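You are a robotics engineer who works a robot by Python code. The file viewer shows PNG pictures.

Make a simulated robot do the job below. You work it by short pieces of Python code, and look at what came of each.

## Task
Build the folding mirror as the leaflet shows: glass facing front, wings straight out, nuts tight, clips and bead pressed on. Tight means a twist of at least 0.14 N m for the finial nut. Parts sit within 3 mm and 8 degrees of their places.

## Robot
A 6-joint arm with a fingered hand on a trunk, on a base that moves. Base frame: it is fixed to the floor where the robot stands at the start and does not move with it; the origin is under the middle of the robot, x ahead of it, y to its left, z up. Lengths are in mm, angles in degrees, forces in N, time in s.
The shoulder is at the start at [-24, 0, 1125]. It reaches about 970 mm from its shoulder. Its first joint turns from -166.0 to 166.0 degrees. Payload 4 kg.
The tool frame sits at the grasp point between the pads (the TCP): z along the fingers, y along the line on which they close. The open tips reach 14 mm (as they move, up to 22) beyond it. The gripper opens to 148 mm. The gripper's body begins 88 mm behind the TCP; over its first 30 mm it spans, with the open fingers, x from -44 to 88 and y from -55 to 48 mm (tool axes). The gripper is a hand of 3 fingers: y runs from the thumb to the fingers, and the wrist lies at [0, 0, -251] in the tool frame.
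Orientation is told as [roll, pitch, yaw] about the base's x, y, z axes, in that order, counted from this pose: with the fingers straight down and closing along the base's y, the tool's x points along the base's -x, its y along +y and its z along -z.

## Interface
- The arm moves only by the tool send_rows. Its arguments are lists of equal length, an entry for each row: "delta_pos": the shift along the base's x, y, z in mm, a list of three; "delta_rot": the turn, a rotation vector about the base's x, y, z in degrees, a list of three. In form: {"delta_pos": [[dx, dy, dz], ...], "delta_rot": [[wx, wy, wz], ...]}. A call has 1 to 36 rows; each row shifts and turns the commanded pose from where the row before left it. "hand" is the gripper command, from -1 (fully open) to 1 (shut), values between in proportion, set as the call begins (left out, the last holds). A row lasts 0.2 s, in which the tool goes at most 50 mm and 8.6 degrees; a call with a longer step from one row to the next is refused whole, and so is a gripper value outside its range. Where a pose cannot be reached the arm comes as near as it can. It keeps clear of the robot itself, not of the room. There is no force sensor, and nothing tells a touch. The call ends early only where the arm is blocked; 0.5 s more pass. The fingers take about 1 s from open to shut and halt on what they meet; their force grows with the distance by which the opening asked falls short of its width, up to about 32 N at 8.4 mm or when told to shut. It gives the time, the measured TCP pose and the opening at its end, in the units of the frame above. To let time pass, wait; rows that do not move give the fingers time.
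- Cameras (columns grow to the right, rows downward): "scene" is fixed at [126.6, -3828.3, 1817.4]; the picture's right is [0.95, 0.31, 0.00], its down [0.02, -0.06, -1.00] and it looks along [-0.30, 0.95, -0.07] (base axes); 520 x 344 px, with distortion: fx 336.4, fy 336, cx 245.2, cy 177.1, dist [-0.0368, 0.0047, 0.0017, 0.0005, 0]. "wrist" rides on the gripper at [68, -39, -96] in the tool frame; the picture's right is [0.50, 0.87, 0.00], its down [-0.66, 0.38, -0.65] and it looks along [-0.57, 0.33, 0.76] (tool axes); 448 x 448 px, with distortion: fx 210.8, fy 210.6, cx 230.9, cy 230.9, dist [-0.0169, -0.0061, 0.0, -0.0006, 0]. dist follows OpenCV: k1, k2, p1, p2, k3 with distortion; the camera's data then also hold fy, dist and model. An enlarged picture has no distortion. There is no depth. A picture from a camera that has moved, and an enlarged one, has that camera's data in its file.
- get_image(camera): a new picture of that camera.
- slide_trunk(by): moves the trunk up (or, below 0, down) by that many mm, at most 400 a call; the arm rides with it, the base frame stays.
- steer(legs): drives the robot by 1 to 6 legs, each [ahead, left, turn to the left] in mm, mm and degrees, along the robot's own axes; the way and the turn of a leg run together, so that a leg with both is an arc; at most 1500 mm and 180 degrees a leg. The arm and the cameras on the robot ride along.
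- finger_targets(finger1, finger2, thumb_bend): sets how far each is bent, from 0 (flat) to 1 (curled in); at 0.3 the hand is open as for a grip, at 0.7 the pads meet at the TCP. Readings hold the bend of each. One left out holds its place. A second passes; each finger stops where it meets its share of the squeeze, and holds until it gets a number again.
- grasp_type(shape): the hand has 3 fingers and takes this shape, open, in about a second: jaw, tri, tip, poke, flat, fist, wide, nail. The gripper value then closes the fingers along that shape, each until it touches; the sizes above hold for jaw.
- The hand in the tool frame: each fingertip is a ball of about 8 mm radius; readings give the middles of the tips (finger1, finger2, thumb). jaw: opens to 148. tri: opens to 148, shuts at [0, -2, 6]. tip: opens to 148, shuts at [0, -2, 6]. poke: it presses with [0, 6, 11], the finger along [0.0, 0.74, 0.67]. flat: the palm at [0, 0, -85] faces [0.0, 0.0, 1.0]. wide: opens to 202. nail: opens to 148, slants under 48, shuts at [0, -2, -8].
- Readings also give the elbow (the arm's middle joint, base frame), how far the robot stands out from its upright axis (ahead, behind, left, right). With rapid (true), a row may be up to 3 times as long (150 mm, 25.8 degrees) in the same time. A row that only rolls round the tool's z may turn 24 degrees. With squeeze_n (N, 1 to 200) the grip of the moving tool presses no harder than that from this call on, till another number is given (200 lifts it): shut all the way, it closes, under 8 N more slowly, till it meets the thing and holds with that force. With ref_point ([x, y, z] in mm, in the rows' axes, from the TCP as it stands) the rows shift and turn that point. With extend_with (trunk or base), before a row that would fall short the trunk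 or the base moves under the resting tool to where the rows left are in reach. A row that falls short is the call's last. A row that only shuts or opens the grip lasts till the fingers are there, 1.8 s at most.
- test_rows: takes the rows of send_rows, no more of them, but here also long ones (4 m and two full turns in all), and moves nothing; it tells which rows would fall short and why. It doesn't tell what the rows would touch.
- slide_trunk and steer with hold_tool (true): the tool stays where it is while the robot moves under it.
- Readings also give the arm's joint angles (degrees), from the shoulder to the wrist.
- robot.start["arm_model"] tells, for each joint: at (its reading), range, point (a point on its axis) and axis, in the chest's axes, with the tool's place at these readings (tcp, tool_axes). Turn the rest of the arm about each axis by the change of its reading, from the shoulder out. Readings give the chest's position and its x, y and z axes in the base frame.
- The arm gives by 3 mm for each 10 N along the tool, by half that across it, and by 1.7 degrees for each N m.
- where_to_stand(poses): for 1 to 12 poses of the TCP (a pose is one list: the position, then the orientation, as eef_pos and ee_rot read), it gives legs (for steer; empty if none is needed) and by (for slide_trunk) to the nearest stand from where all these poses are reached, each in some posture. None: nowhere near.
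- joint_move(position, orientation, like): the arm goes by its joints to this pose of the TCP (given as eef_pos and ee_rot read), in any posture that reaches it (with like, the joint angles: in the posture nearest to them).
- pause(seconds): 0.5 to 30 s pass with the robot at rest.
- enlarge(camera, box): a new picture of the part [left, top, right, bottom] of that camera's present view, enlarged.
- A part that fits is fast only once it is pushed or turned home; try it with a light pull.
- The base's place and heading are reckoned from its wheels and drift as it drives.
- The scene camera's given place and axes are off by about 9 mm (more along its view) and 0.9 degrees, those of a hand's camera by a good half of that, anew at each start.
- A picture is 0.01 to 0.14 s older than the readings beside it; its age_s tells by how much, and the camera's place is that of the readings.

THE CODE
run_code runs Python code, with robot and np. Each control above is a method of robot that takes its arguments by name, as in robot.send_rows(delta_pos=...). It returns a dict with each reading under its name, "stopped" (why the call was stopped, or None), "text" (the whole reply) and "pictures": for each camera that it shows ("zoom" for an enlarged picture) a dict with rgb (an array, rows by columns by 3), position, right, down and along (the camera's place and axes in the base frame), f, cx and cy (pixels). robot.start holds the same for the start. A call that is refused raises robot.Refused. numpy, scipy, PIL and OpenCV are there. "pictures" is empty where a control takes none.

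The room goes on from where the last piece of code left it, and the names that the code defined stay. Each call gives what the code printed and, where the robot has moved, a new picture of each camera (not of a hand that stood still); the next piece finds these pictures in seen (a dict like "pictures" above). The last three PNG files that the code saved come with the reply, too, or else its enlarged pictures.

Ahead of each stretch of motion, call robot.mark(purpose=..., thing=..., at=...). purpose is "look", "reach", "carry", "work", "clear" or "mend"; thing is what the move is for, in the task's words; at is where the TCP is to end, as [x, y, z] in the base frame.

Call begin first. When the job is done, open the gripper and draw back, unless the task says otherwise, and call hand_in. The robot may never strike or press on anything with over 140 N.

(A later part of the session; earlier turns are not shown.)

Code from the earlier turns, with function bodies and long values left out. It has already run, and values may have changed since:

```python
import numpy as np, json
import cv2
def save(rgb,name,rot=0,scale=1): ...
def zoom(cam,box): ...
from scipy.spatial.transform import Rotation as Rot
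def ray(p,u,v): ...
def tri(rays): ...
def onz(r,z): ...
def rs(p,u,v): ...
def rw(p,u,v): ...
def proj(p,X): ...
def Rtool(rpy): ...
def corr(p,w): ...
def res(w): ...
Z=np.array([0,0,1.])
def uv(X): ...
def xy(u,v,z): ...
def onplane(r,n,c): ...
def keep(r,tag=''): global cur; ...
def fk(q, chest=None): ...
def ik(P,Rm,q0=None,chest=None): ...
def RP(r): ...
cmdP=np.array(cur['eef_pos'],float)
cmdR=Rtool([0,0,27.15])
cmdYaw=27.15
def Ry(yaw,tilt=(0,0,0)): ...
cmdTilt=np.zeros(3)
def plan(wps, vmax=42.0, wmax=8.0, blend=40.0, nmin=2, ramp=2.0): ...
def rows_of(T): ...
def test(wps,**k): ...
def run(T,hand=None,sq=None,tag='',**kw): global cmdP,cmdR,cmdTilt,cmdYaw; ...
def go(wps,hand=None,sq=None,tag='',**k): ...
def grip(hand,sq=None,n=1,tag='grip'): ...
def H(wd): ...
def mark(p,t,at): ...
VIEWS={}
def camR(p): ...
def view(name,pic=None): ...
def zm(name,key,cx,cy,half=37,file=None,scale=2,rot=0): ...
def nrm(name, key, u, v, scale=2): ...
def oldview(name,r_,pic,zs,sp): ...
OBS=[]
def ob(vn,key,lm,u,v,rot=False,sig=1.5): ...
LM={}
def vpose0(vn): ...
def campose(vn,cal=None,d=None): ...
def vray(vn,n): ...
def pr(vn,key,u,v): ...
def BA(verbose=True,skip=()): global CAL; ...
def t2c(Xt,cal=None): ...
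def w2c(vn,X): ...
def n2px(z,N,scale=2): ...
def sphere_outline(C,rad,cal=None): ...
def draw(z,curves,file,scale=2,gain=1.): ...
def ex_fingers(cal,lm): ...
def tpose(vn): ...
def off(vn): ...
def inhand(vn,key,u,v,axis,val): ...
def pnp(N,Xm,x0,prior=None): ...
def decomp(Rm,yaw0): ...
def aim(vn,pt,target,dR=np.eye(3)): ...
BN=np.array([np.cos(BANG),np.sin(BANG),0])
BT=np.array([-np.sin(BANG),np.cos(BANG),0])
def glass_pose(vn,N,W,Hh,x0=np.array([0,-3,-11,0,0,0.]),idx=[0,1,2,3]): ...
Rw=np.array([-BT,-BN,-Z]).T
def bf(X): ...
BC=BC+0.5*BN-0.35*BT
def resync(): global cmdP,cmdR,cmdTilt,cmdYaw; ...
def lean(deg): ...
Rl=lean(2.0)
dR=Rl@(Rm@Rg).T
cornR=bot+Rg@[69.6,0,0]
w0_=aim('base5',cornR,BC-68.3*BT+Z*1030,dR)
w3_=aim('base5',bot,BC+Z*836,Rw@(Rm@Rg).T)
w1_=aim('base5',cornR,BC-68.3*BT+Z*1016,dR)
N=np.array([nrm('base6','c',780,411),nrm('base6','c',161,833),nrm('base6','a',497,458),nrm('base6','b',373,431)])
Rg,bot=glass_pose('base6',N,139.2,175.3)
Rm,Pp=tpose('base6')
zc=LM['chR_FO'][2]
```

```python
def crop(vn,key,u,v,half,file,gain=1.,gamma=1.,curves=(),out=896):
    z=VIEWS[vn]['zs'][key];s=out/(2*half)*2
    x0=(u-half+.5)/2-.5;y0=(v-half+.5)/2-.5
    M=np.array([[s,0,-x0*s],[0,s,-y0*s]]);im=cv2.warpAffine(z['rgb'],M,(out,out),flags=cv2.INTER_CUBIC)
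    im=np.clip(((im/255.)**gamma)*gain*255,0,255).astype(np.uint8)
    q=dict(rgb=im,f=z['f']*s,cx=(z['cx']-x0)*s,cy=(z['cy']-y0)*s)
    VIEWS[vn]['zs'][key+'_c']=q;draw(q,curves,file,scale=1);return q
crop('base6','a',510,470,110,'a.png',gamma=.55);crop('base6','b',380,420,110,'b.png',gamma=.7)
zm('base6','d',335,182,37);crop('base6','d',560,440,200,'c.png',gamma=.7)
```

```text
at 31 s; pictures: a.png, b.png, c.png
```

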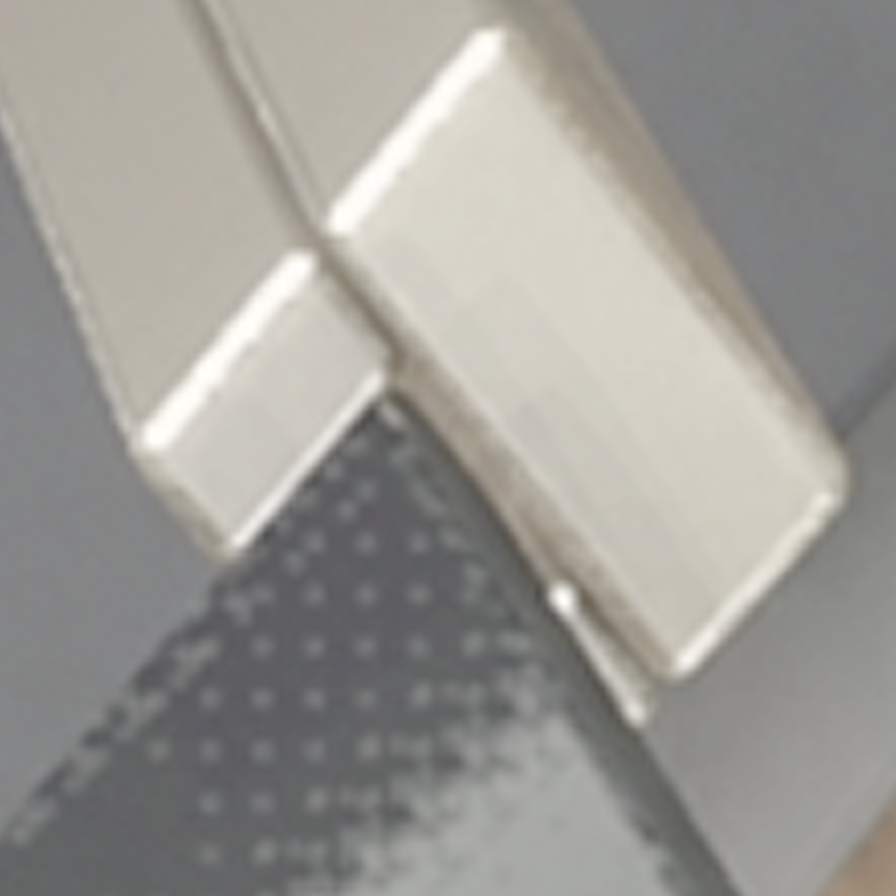

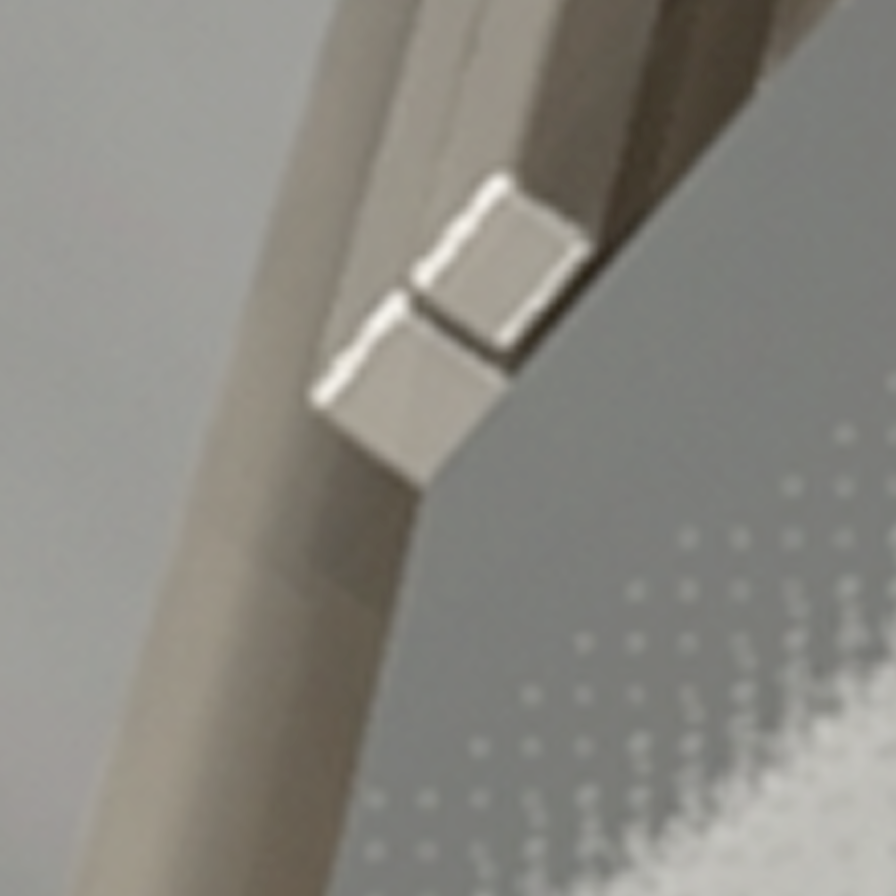

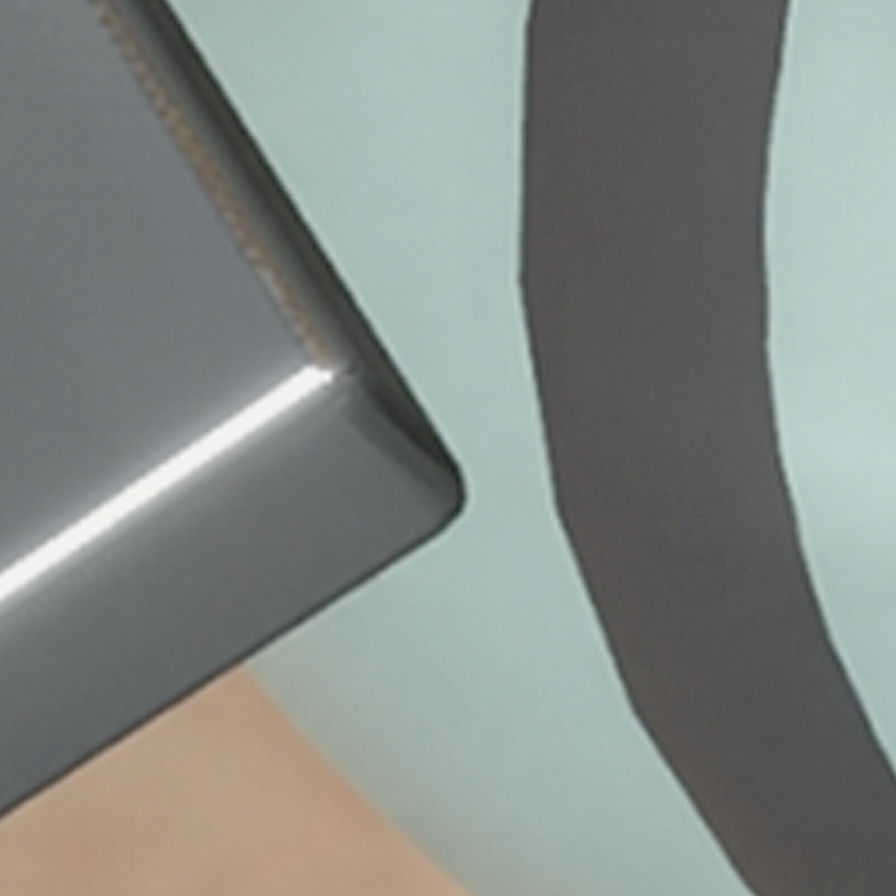

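```python
N=np.array([nrm('base6','d',516.3,404.3),nrm('base6','c',161,833),nrm('base6','a',494.5,454.5),nrm('base6','b',373.9,430.3)])
for W_,H_ in((139.2,175.3),(139.2,177),(140,177),(140,178)):
    Rg,bot=glass_pose('base6',N,W_,H_);Rm,Pp=tpose('base6')
    for s in(1,-1):print('  corner',bf(Pp+Rm@(bot+Rg@[s*W_/2,0,0])),'top',bf(Pp+Rm@(bot+Rg@[s*W_/2,0,-H_])))
z=zoom('scene',[398,208,424,240]);save(z['rgb'],'a.png',scale=2);print(z['f'])
```

```text
glass in hand [ -4.56  -2.03 -18.79   3.32   6.03  11.63] res [ 0.31  0.33 -0.4  -1.06 -0.42 -0.72  0.2   1.72]
  corner [   2.95  -70.26 1018.35] top [   0.75  -73.98 1193.59]
  corner [   2.67   68.91 1021.3 ] top [   0.46   65.19 1196.55]
glass in hand [ -4.57  -2.   -18.81   3.22   5.94  11.66] res [ 0.4   0.23 -0.58 -0.4  -1.3   0.01  1.45 -0.1 ]
  corner [   2.57  -69.98 1016.57] top [   0.68  -73.98 1193.52]
  corner [   2.35   69.18 1019.72] top [   0.47   65.18 1196.66]
glass in hand [ -5.01  -1.79 -18.34   3.28   5.99  11.64] res [ 0.35  0.29 -0.47 -0.79 -0.77 -0.42  0.71  0.98]
  corner [   2.46  -70.08 1016.22] top [   0.37  -73.94 1193.16]
  corner [   2.21   69.89 1019.26] top [   0.12   66.03 1196.21]
glass in hand [ -5.02  -1.77 -18.35   3.22   5.94  11.66] res [ 0.4   0.23 -0.58 -0.41 -1.29  0.    1.43 -0.08]
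  corner [   2.24  -69.92 1015.17] top [   0.34  -73.94 1193.12]
  corner [   2.02   70.05 1018.33] top [   0.12   66.03 1196.28]
3598.6
at 31 s; pictures: a.png
```

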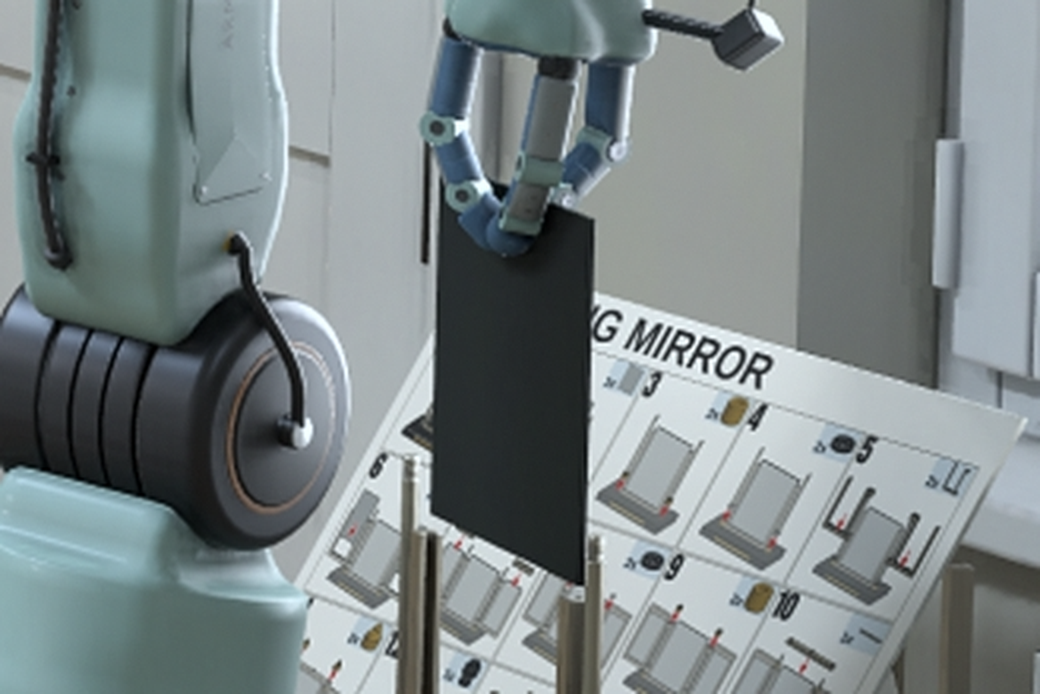

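```python
BC=BC-0.65*BN+0.9*BT
GW,GH=140,179
Rg,bot=glass_pose('base6',N,GW,GH);Rm,Pp=tpose('base6')
cornR=bot+Rg@[GW/2,0,0];print(bf(Pp+Rm@cornR))
dR=lean(2.0)@(Rm@Rg).T;print(np.degrees(Rot.from_matrix(dR).as_rotvec()))
w1_=aim('base6',cornR,BC-68.7*BT+Z*1011,dR)
r=go([w1_],tag='glass at mouth')
v=view('base7');v['sp']=(1.5,.2)
zm('base7','a',272,75,37,'a.png');zm('base7','b',200,172,37,'b.png');zm('base7','c',245,190,125);zm('base7','d',335,182,37)
z=zoom('scene',[398,208,424,240]);save(z['rgb'],'c.png',scale=2)
```

```text
glass in hand [ -5.02  -1.75 -18.36   3.17   5.89  11.68] res [ 0.45  0.17 -0.69 -0.03 -1.8   0.43  2.16 -1.14]
[   2.66  -70.65 1014.13]
[ 0.44  0.74 -0.05]
glass at mouth t 31.8 pos [695.4, -6.9, 1172.3] uv [ 616.47 -321.85 1172.3 ] rot [2.2, -8.2, 121.1] w 2.6 j [-22.0, -19.0, 0.0, 121.2, 5.8, 70.5, -164.0] stop None
   err(meas-cmd) uv [ 0.91 -0.75 -1.89] rot [ 0.02 -0.18 -0.01] chest [488.5, -261.0, 1129.4]
at 32 s; pictures: scene, wrist, a.png, b.png, c.png
```

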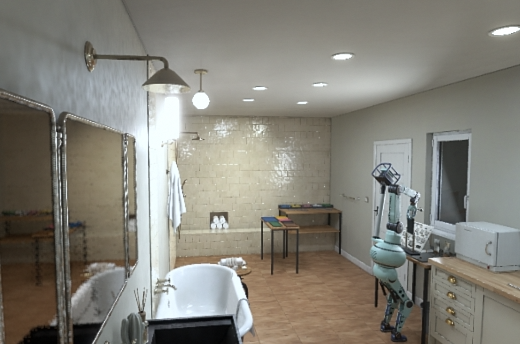

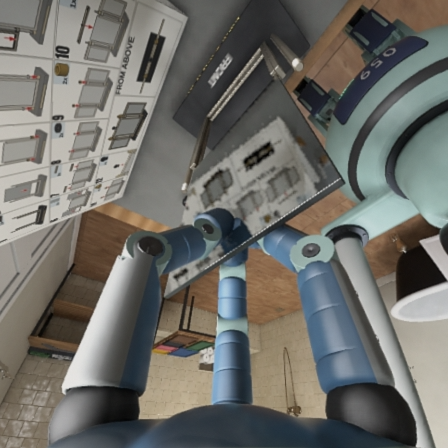

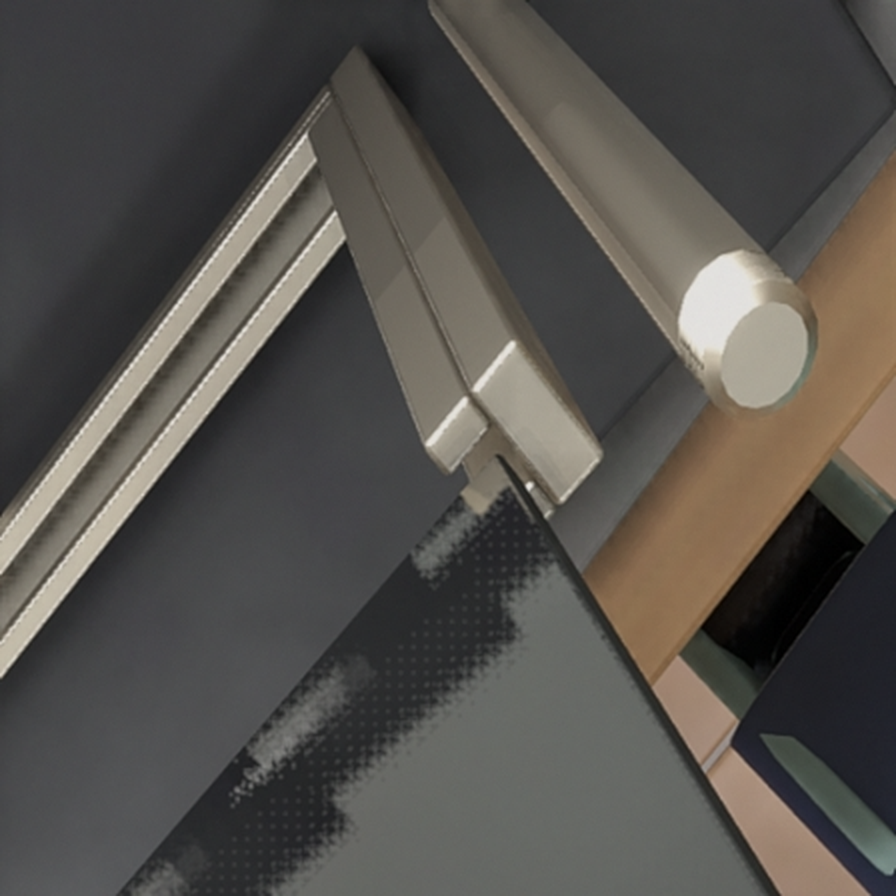

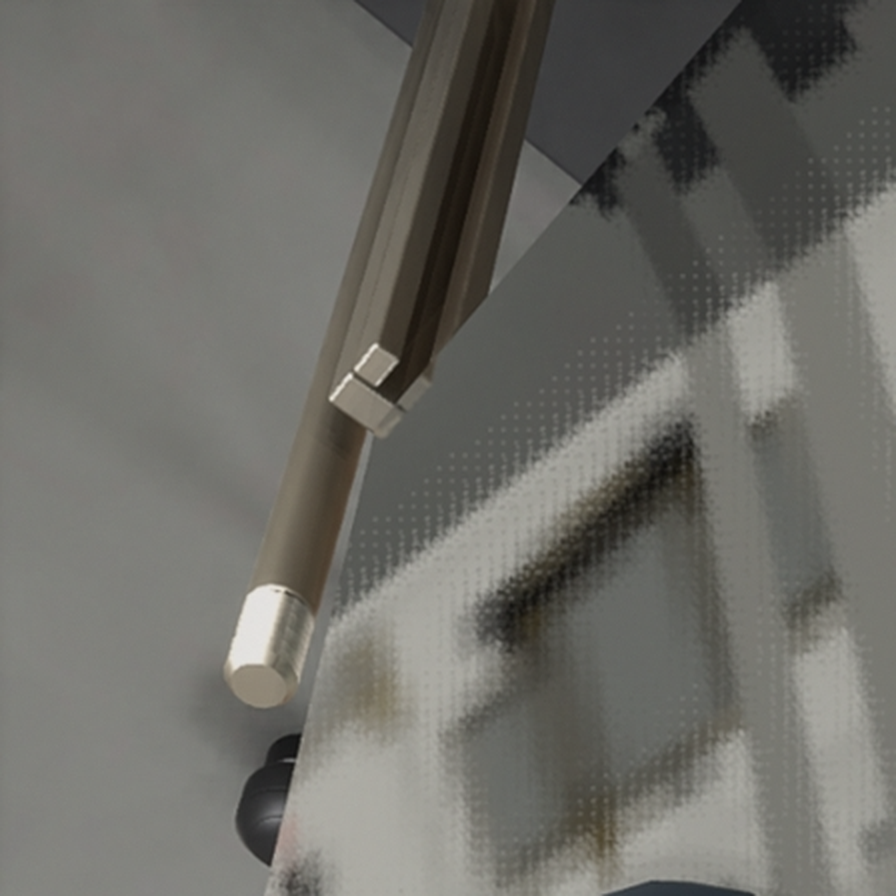

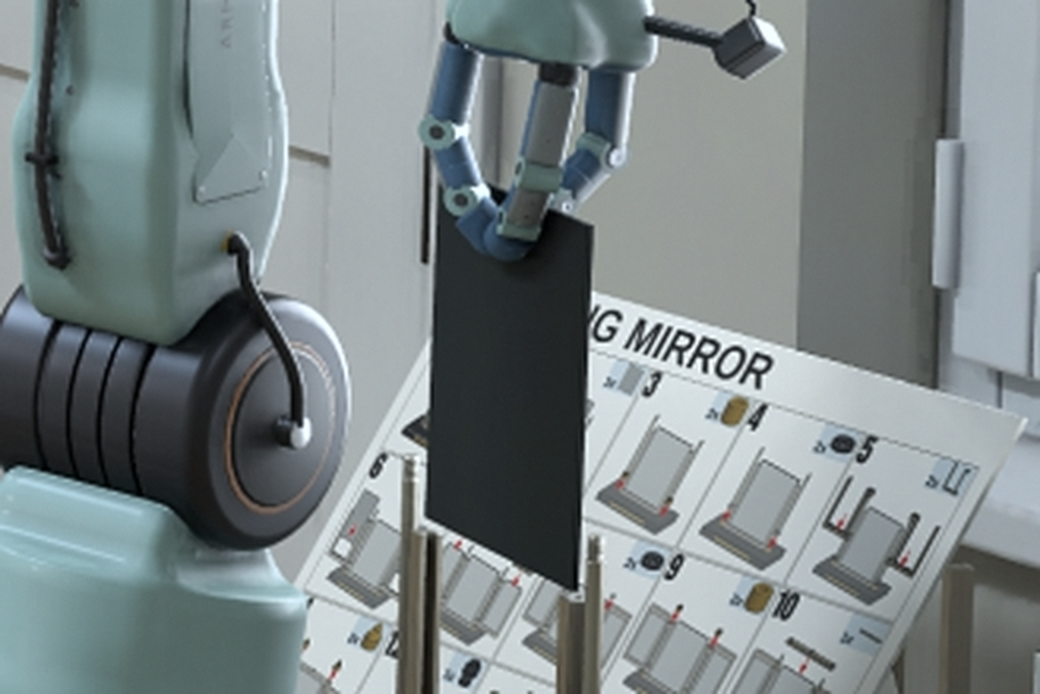

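```python
ob('base7','a','postR',764,354);ob('base7','a','chR_FO',514,339);ob('base7','a','chR_NO',604,453);ob('base7','a','chR_lip',423,444);ob('base7','b','postL',260,685);ob('base7','b','chL_FO',329,399);ob('base7','b','chL_lip',377,344)
BA(False);print(VIEWS['base7']['d'])
zc=LM['chR_FO'][2]
for n,k,u,v,z_ in[('R web a','a',490,425,zc),('R web b','a',533,482,zc),('R mouth a','a',449,475,zc),('R outer a','a',514,339,zc),('R outer b','a',604,453,zc),('L mouth a','b',398,362,zc),('L web a','b',375,390,zc),('L outer a','b',329,399,zc),('R corner front','a',498,455,1011),('R corner front','a',498,455,1009),('L corner front','b',371,432,1016),('L corner front','b',371,432,1014)]:
    print(n,bf(onz(pr('base7',k,u,v),z_)))
crop('base7','a',510,460,110,'a.png',gamma=.55);crop('base7','b',380,420,110,'b.png',gamma=.7)
```

```text
CAL [ 5.47 -3.52 -2.79 -0.14  0.47  0.21] sd [0.44 0.48 1.15 0.08 0.08 0.13] cost 58.522947800291924 n 125
  outlier w1 gC_BL [3.94 0.61]
[ 0.44 -0.62  0.01 -0.07 -0.03 -0.2 ]
R web a [   2.78  -70.99 1008.44]
R web b [  -3.    -70.9  1008.44]
R mouth a [   2.67  -66.48 1008.44]
R outer a [   5.81  -75.96 1008.44]
R outer b [  -5.84  -76.15 1008.44]
L mouth a [   3.     66.27 1008.44]
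L web a [   2.92   70.94 1008.44]
L outer a [   6.12   75.42 1008.44]
R corner front [   1.31  -70.26 1011.  ]
R corner front [   0.81  -70.15 1009.  ]
L corner front [   2.12   70.95 1016.  ]
L corner front [   1.62   72.22 1014.  ]
at 32 s; pictures: a.png, b.png
```

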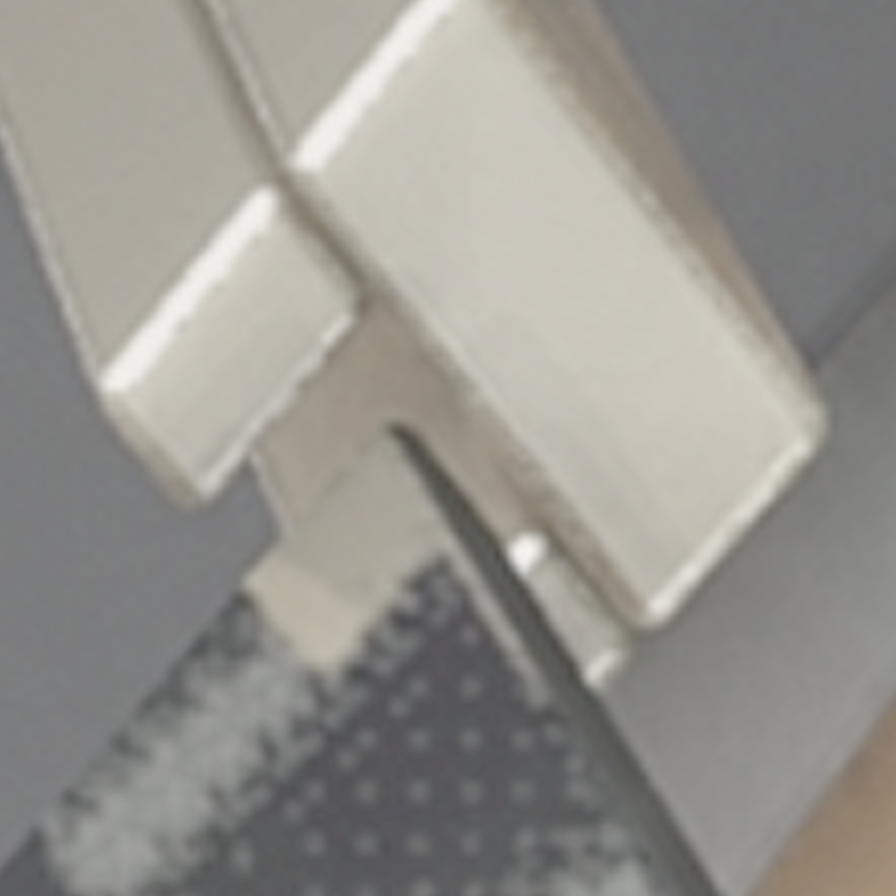

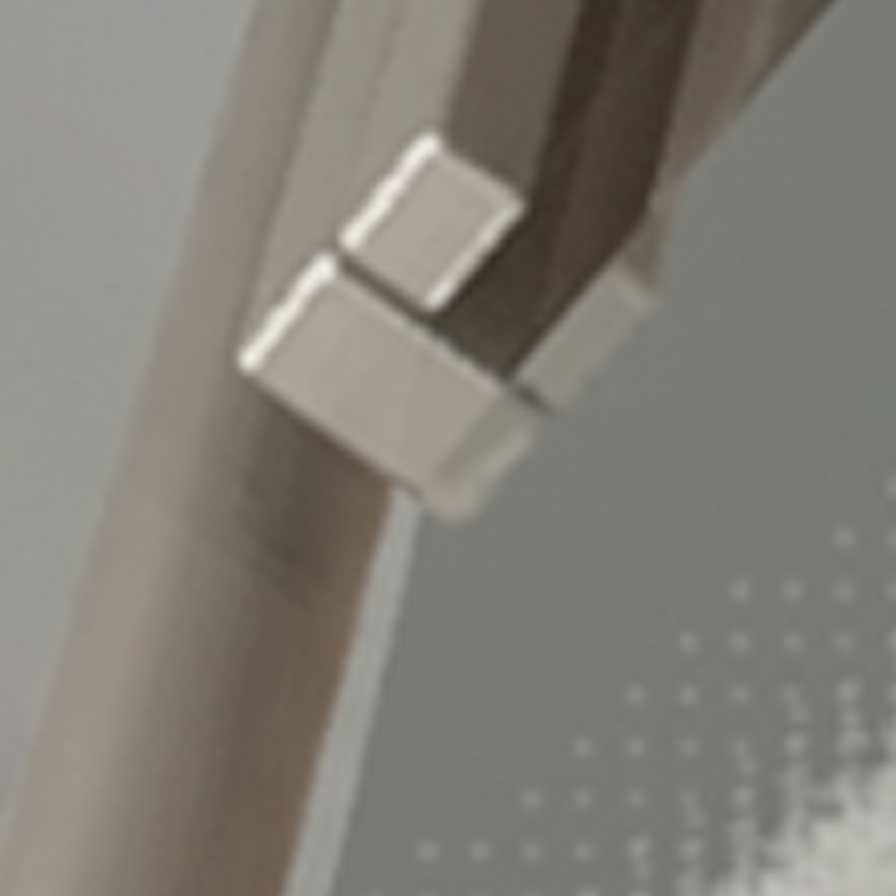

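```python
mark('carry','centre glass',w3_[0])
r=go([(cmdP+0.7*BT+0.2*BN-6*Z,None)],vmax=3,ramp=1,tag='corner in')
v=view('base8');v['sp']=(1.5,.2)
zm('base8','a',272,75,37);zm('base8','b',200,172,37)
crop('base8','a',510,460,160,'a.png',gamma=.55);crop('base8','b',380,420,160,'b.png',gamma=.7)
z=zoom('scene',[398,208,424,240]);save(z['rgb'],'c.png',scale=2)
```

```text
corner in t 33.0 pos [694.4, -5.2, 1166.4] uv [ 616.35 -319.88 1166.4 ] rot [2.6, -8.1, 121.1] w 2.6 j [-22.0, -18.4, 0.0, 121.8, 6.0, 69.6, -164.2] stop None
   err(meas-cmd) uv [ 0.49  0.55 -1.79] rot [-0.27  0.11  0.04] chest [488.6, -260.9, 1129.4]
at 33 s; pictures: scene, wrist, a.png, b.png, c.png
```

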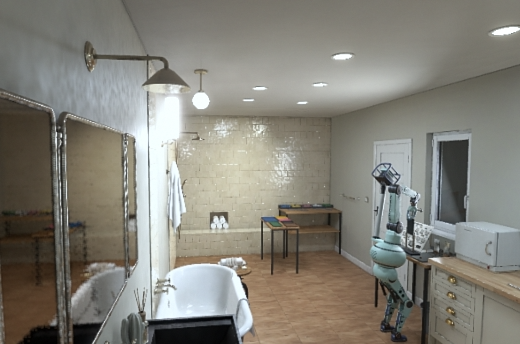

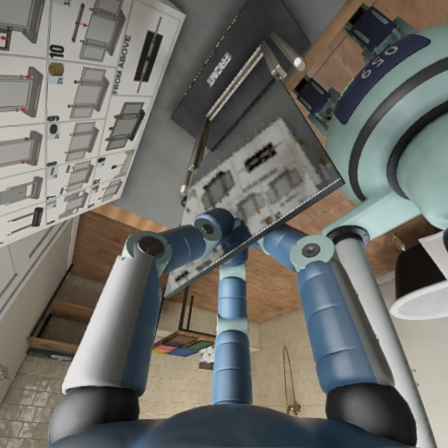

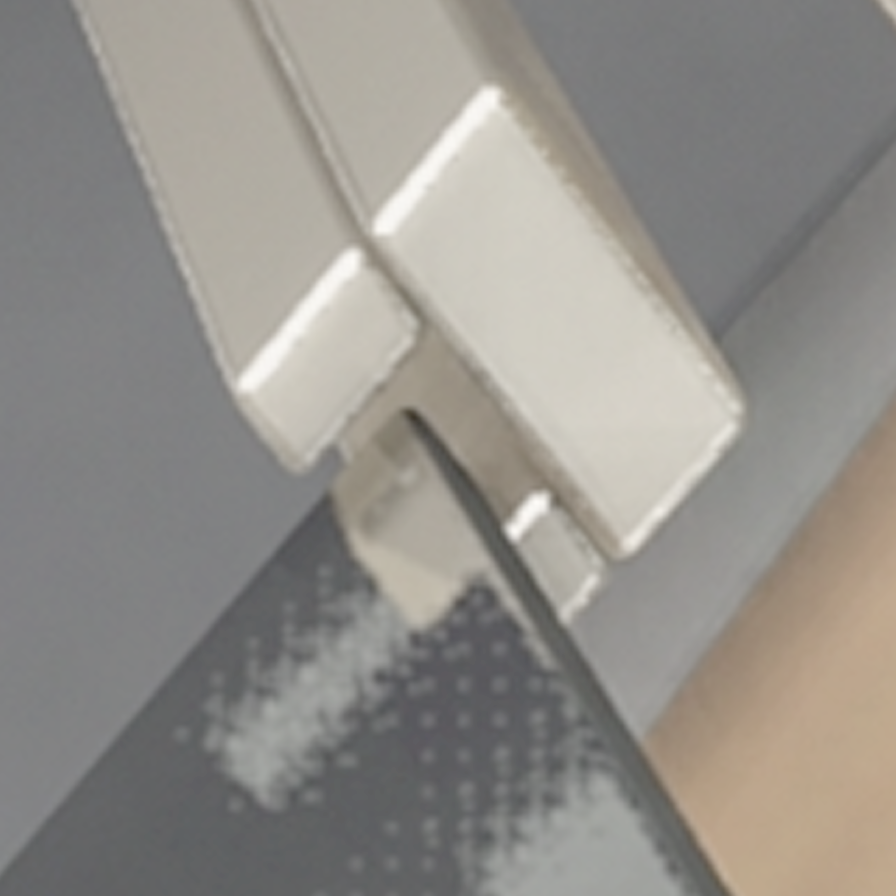

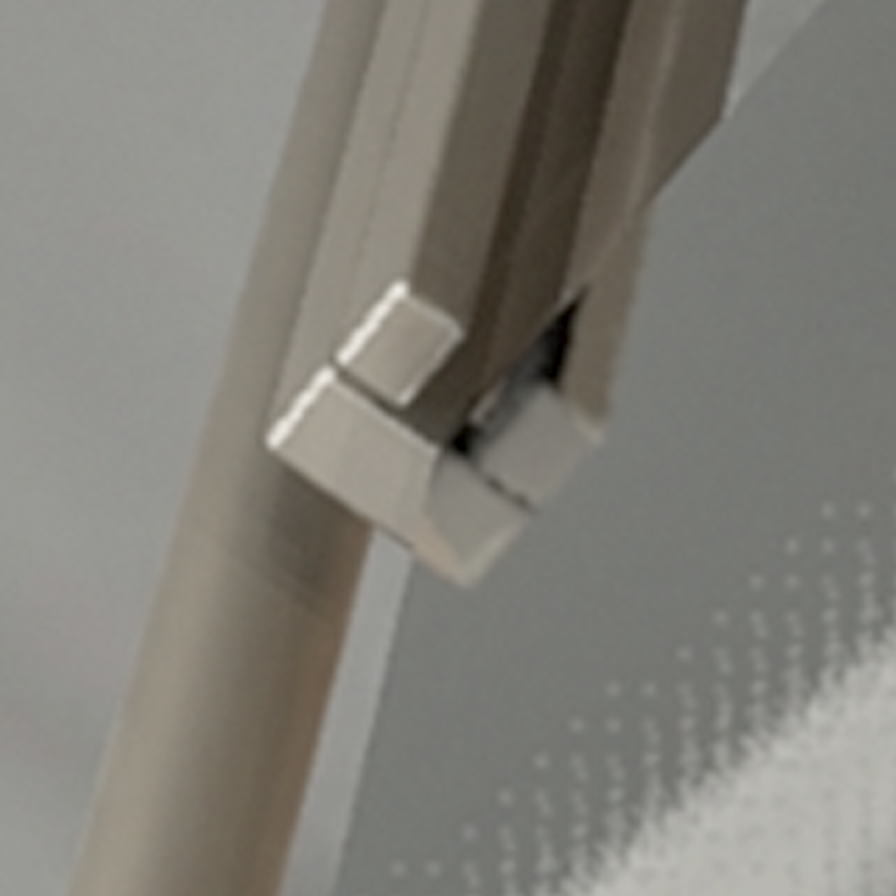

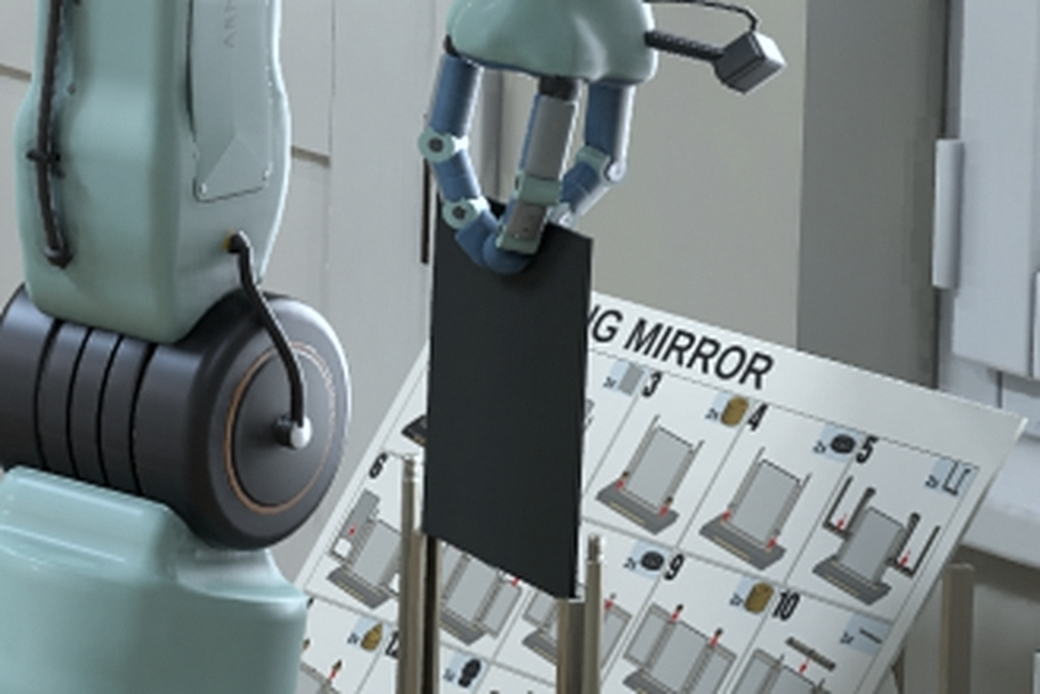

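```python
p=cmdP-2.3*BT
T=np.array([np.r_[q,cmdYaw,cmdTilt] for q in(cmdP,p,p,p-2*Z,p-4.5*Z,p-7*Z)])
r=run(T,tag='both in')
v=view('base9');v['sp']=(1.5,.2)
zm('base9','a',272,75,37);zm('base9','b',200,172,37);zm('base9','c',245,190,125,'c.png')
crop('base9','a',510,460,160,'a.png',gamma=.55);crop('base9','b',380,420,160,'b.png',gamma=.7)
```

```text
both in t 34.2 pos [696.7, -6.9, 1159.1] uv [ 617.63 -322.44 1159.1 ] rot [2.6, -8.1, 121.1] w 2.6 j [-21.4, -18.3, 0.0, 122.8, 6.2, 68.6, -164.9] stop None
   err(meas-cmd) uv [ 2.08  0.27 -2.09] rot [-0.27  0.11  0.04] chest [488.6, -260.9, 1129.4]
at 34 s; pictures: scene, wrist, c.png, a.png, b.png
```

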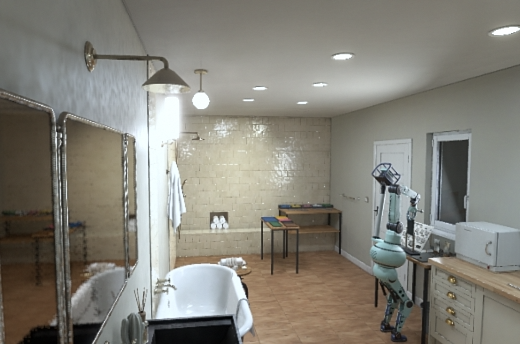

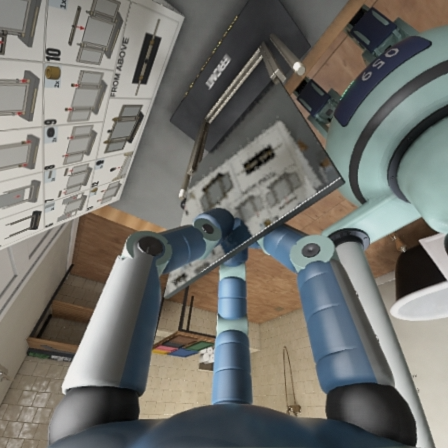

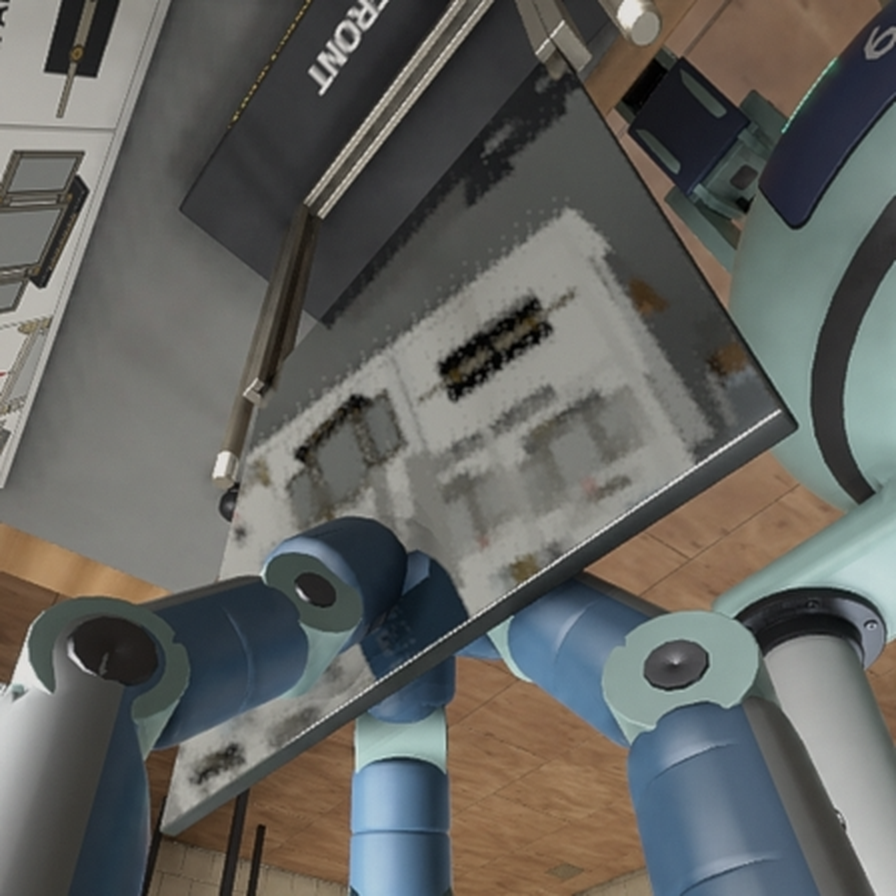

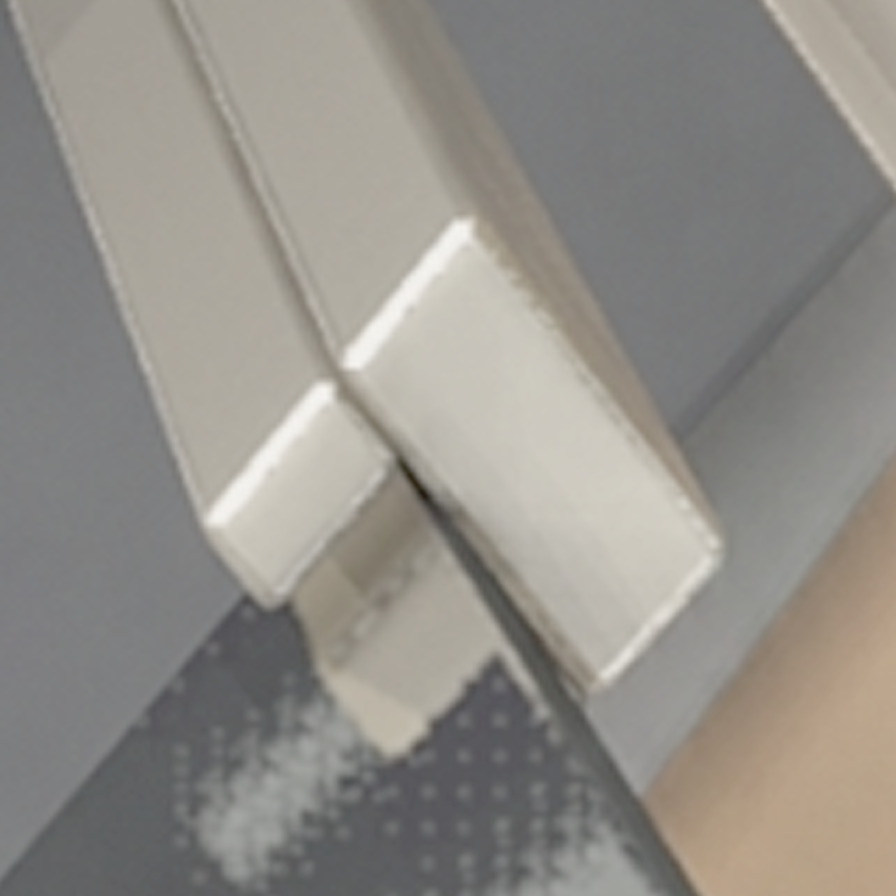

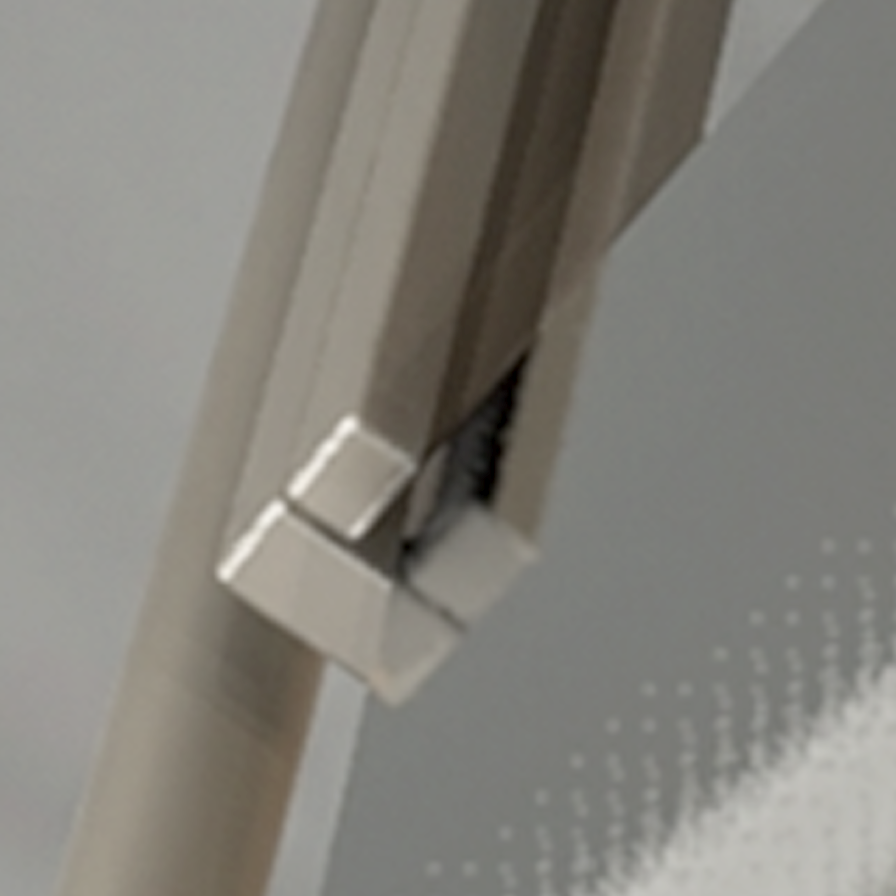

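```python
def crop_ob(vn,key,lm,u,v): 
    OBS[:]=[o for o in OBS if not(o[0]==vn and o[1]==lm)];OBS.append((vn,lm,nrm(vn,key+'_c',u,v,scale=1),1.5/2500))
crop_ob('base9','a','chR_FO',468,215);crop_ob('base9','a','chR_NO',727,548);crop_ob('base9','a','chR_lip',200,522);crop_ob('base9','b','chL_FO',216,573);crop_ob('base9','b','chL_lip',352,415)
ob('base9','c','baseFL',179,210,sig=2);ob('base9','c','postR',642,27,sig=2);ob('base9','c','postL',223,481,sig=2)
BA(False);print(VIEWS['base9']['d'])
N=np.array([nrm('base7','d',516.3,404.3),nrm('base9','c',161,833),nrm('base7','a',496,454),nrm('base7','b',373.5,431)])
Rg,bot=glass_pose('base9',N,GW,178);Rm,Pp=tpose('base9')
for s in(1,-1):print('  corner',bf(Pp+Rm@(bot+Rg@[s*70,0,0])),'top',bf(Pp+Rm@(bot+Rg@[s*70,0,-178])))
dR=Rw@(Rm@Rg).T
wa=aim('base9',bot,BC+Z*985,dR);wb=aim('base9',bot,BC+Z*850,dR)
T1=plan([wa],vmax=6,wmax=.7,ramp=1)
T=np.vstack([T1,[np.r_[wa[0]-Z*d,wa[1],wa[2]] for d in(10,25,45,65,85,103,118,129,135)]])
r=run(T,tag='glass down')
v=view('base10');v['sp']=(1.5,.2)
zm('base10','c',245,190,125,'c.png')
z=zoom('scene',[396,220,426,262]);save(z['rgb'],'a.png',scale=2)
```

```text
CAL [ 5.45 -3.5  -2.77 -0.13  0.47  0.21] sd [0.44 0.48 1.13 0.08 0.08 0.13] cost 60.91087002119224 n 133
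  outlier w1 gC_BL [3.94 0.6 ]
[-0.34 -0.66  0.57 -0.02 -0.03 -0.11]
glass in hand [ -5.01  -1.79 -18.42   3.2    5.96  11.66] res [ 0.47  0.25 -0.69 -0.37 -1.6   0.11  1.82 -0.37]
  corner [ -0.71 -71.01 999.31] top [   0.45  -76.46 1177.22]
  corner [  -1.08   68.92 1003.59] top [   0.07   63.48 1181.51]
glass down t 37.2 pos [693.7, -1.7, 1006.9] uv [ 617.32 -316.45 1006.9 ] rot [2.5, -6.6, 121.0] w 2.6 j [-22.3, -4.6, 0.0, 137.9, 6.6, 40.1, -166.8] stop None
   err(meas-cmd) uv [ 1.12  0.39 -3.02] rot [0.03 0.18 0.08] chest [488.6, -261.0, 1129.4]
at 37 s; pictures: scene, wrist, c.png, a.png
```

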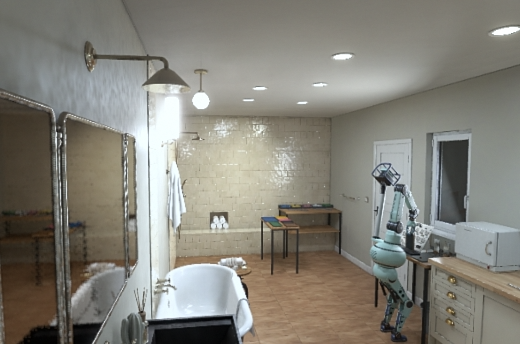

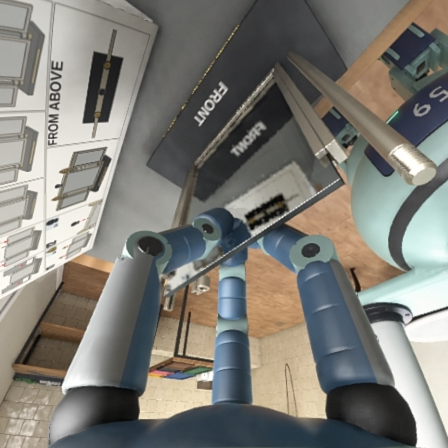

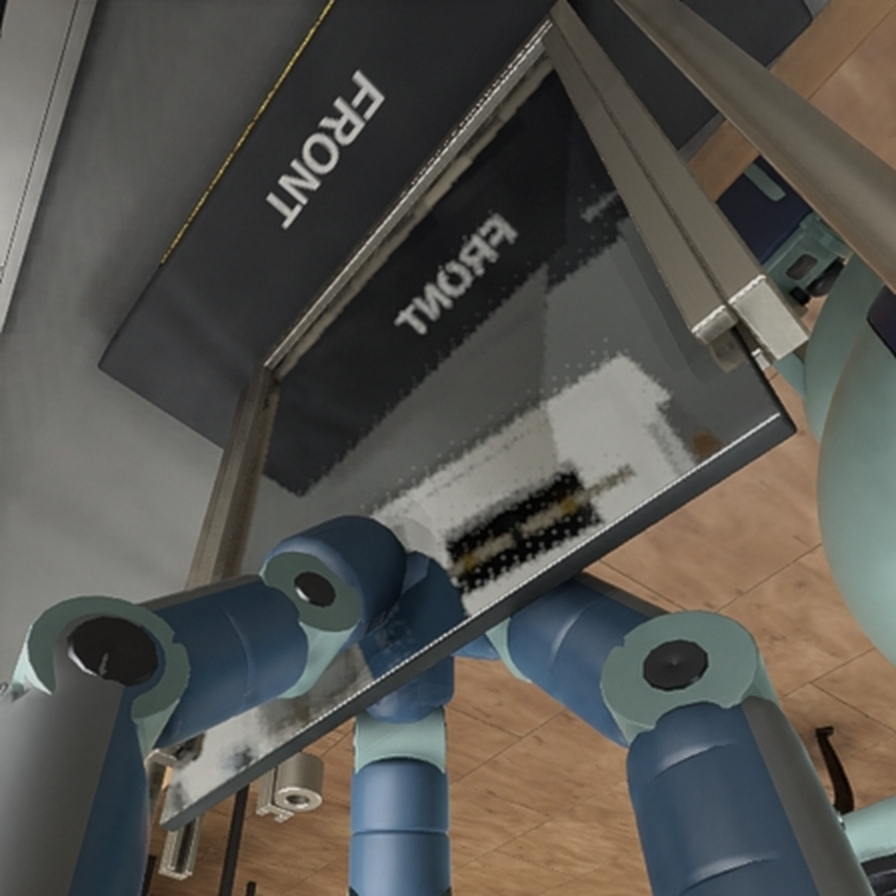

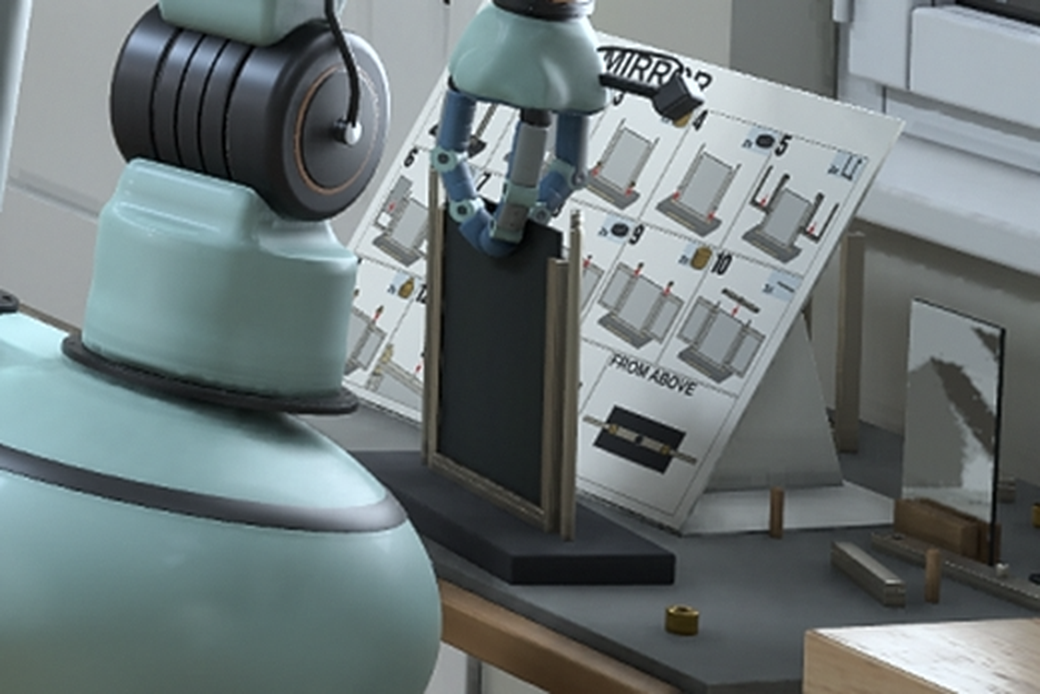

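```python
r=go([(cmdP-11.5*Z,None)],vmax=4,ramp=1,tag='glass seated')
print(cur['fingertips'])
v=view('base11');v['sp']=(1.5,.2)
zm('base11','c',245,190,125,'c.png');zm('base11','a',385,170,60,'b.png')
z=zoom('scene',[396,220,426,262]);save(z['rgb'],'a.png',scale=2)
```

```text
glass seated t 38.3 pos [695.2, -2.6, 1001.0] uv [ 618.25 -317.93 1001.  ] rot [2.3, -6.8, 121.1] w 2.7 j [-22.0, -3.7, 0.0, 138.4, 6.9, 38.6, -167.5] stop None
   err(meas-cmd) uv [ 2.05 -1.1   2.58] rot [0.3  0.11 0.16] chest [488.3, -261.2, 1129.5]
[[2.4, 5.9, 2.7], [-6.1, 3.9, 5.6], [0.7, -5.9, 4.3]]
at 38 s; pictures: scene, wrist, c.png, b.png, a.png
```

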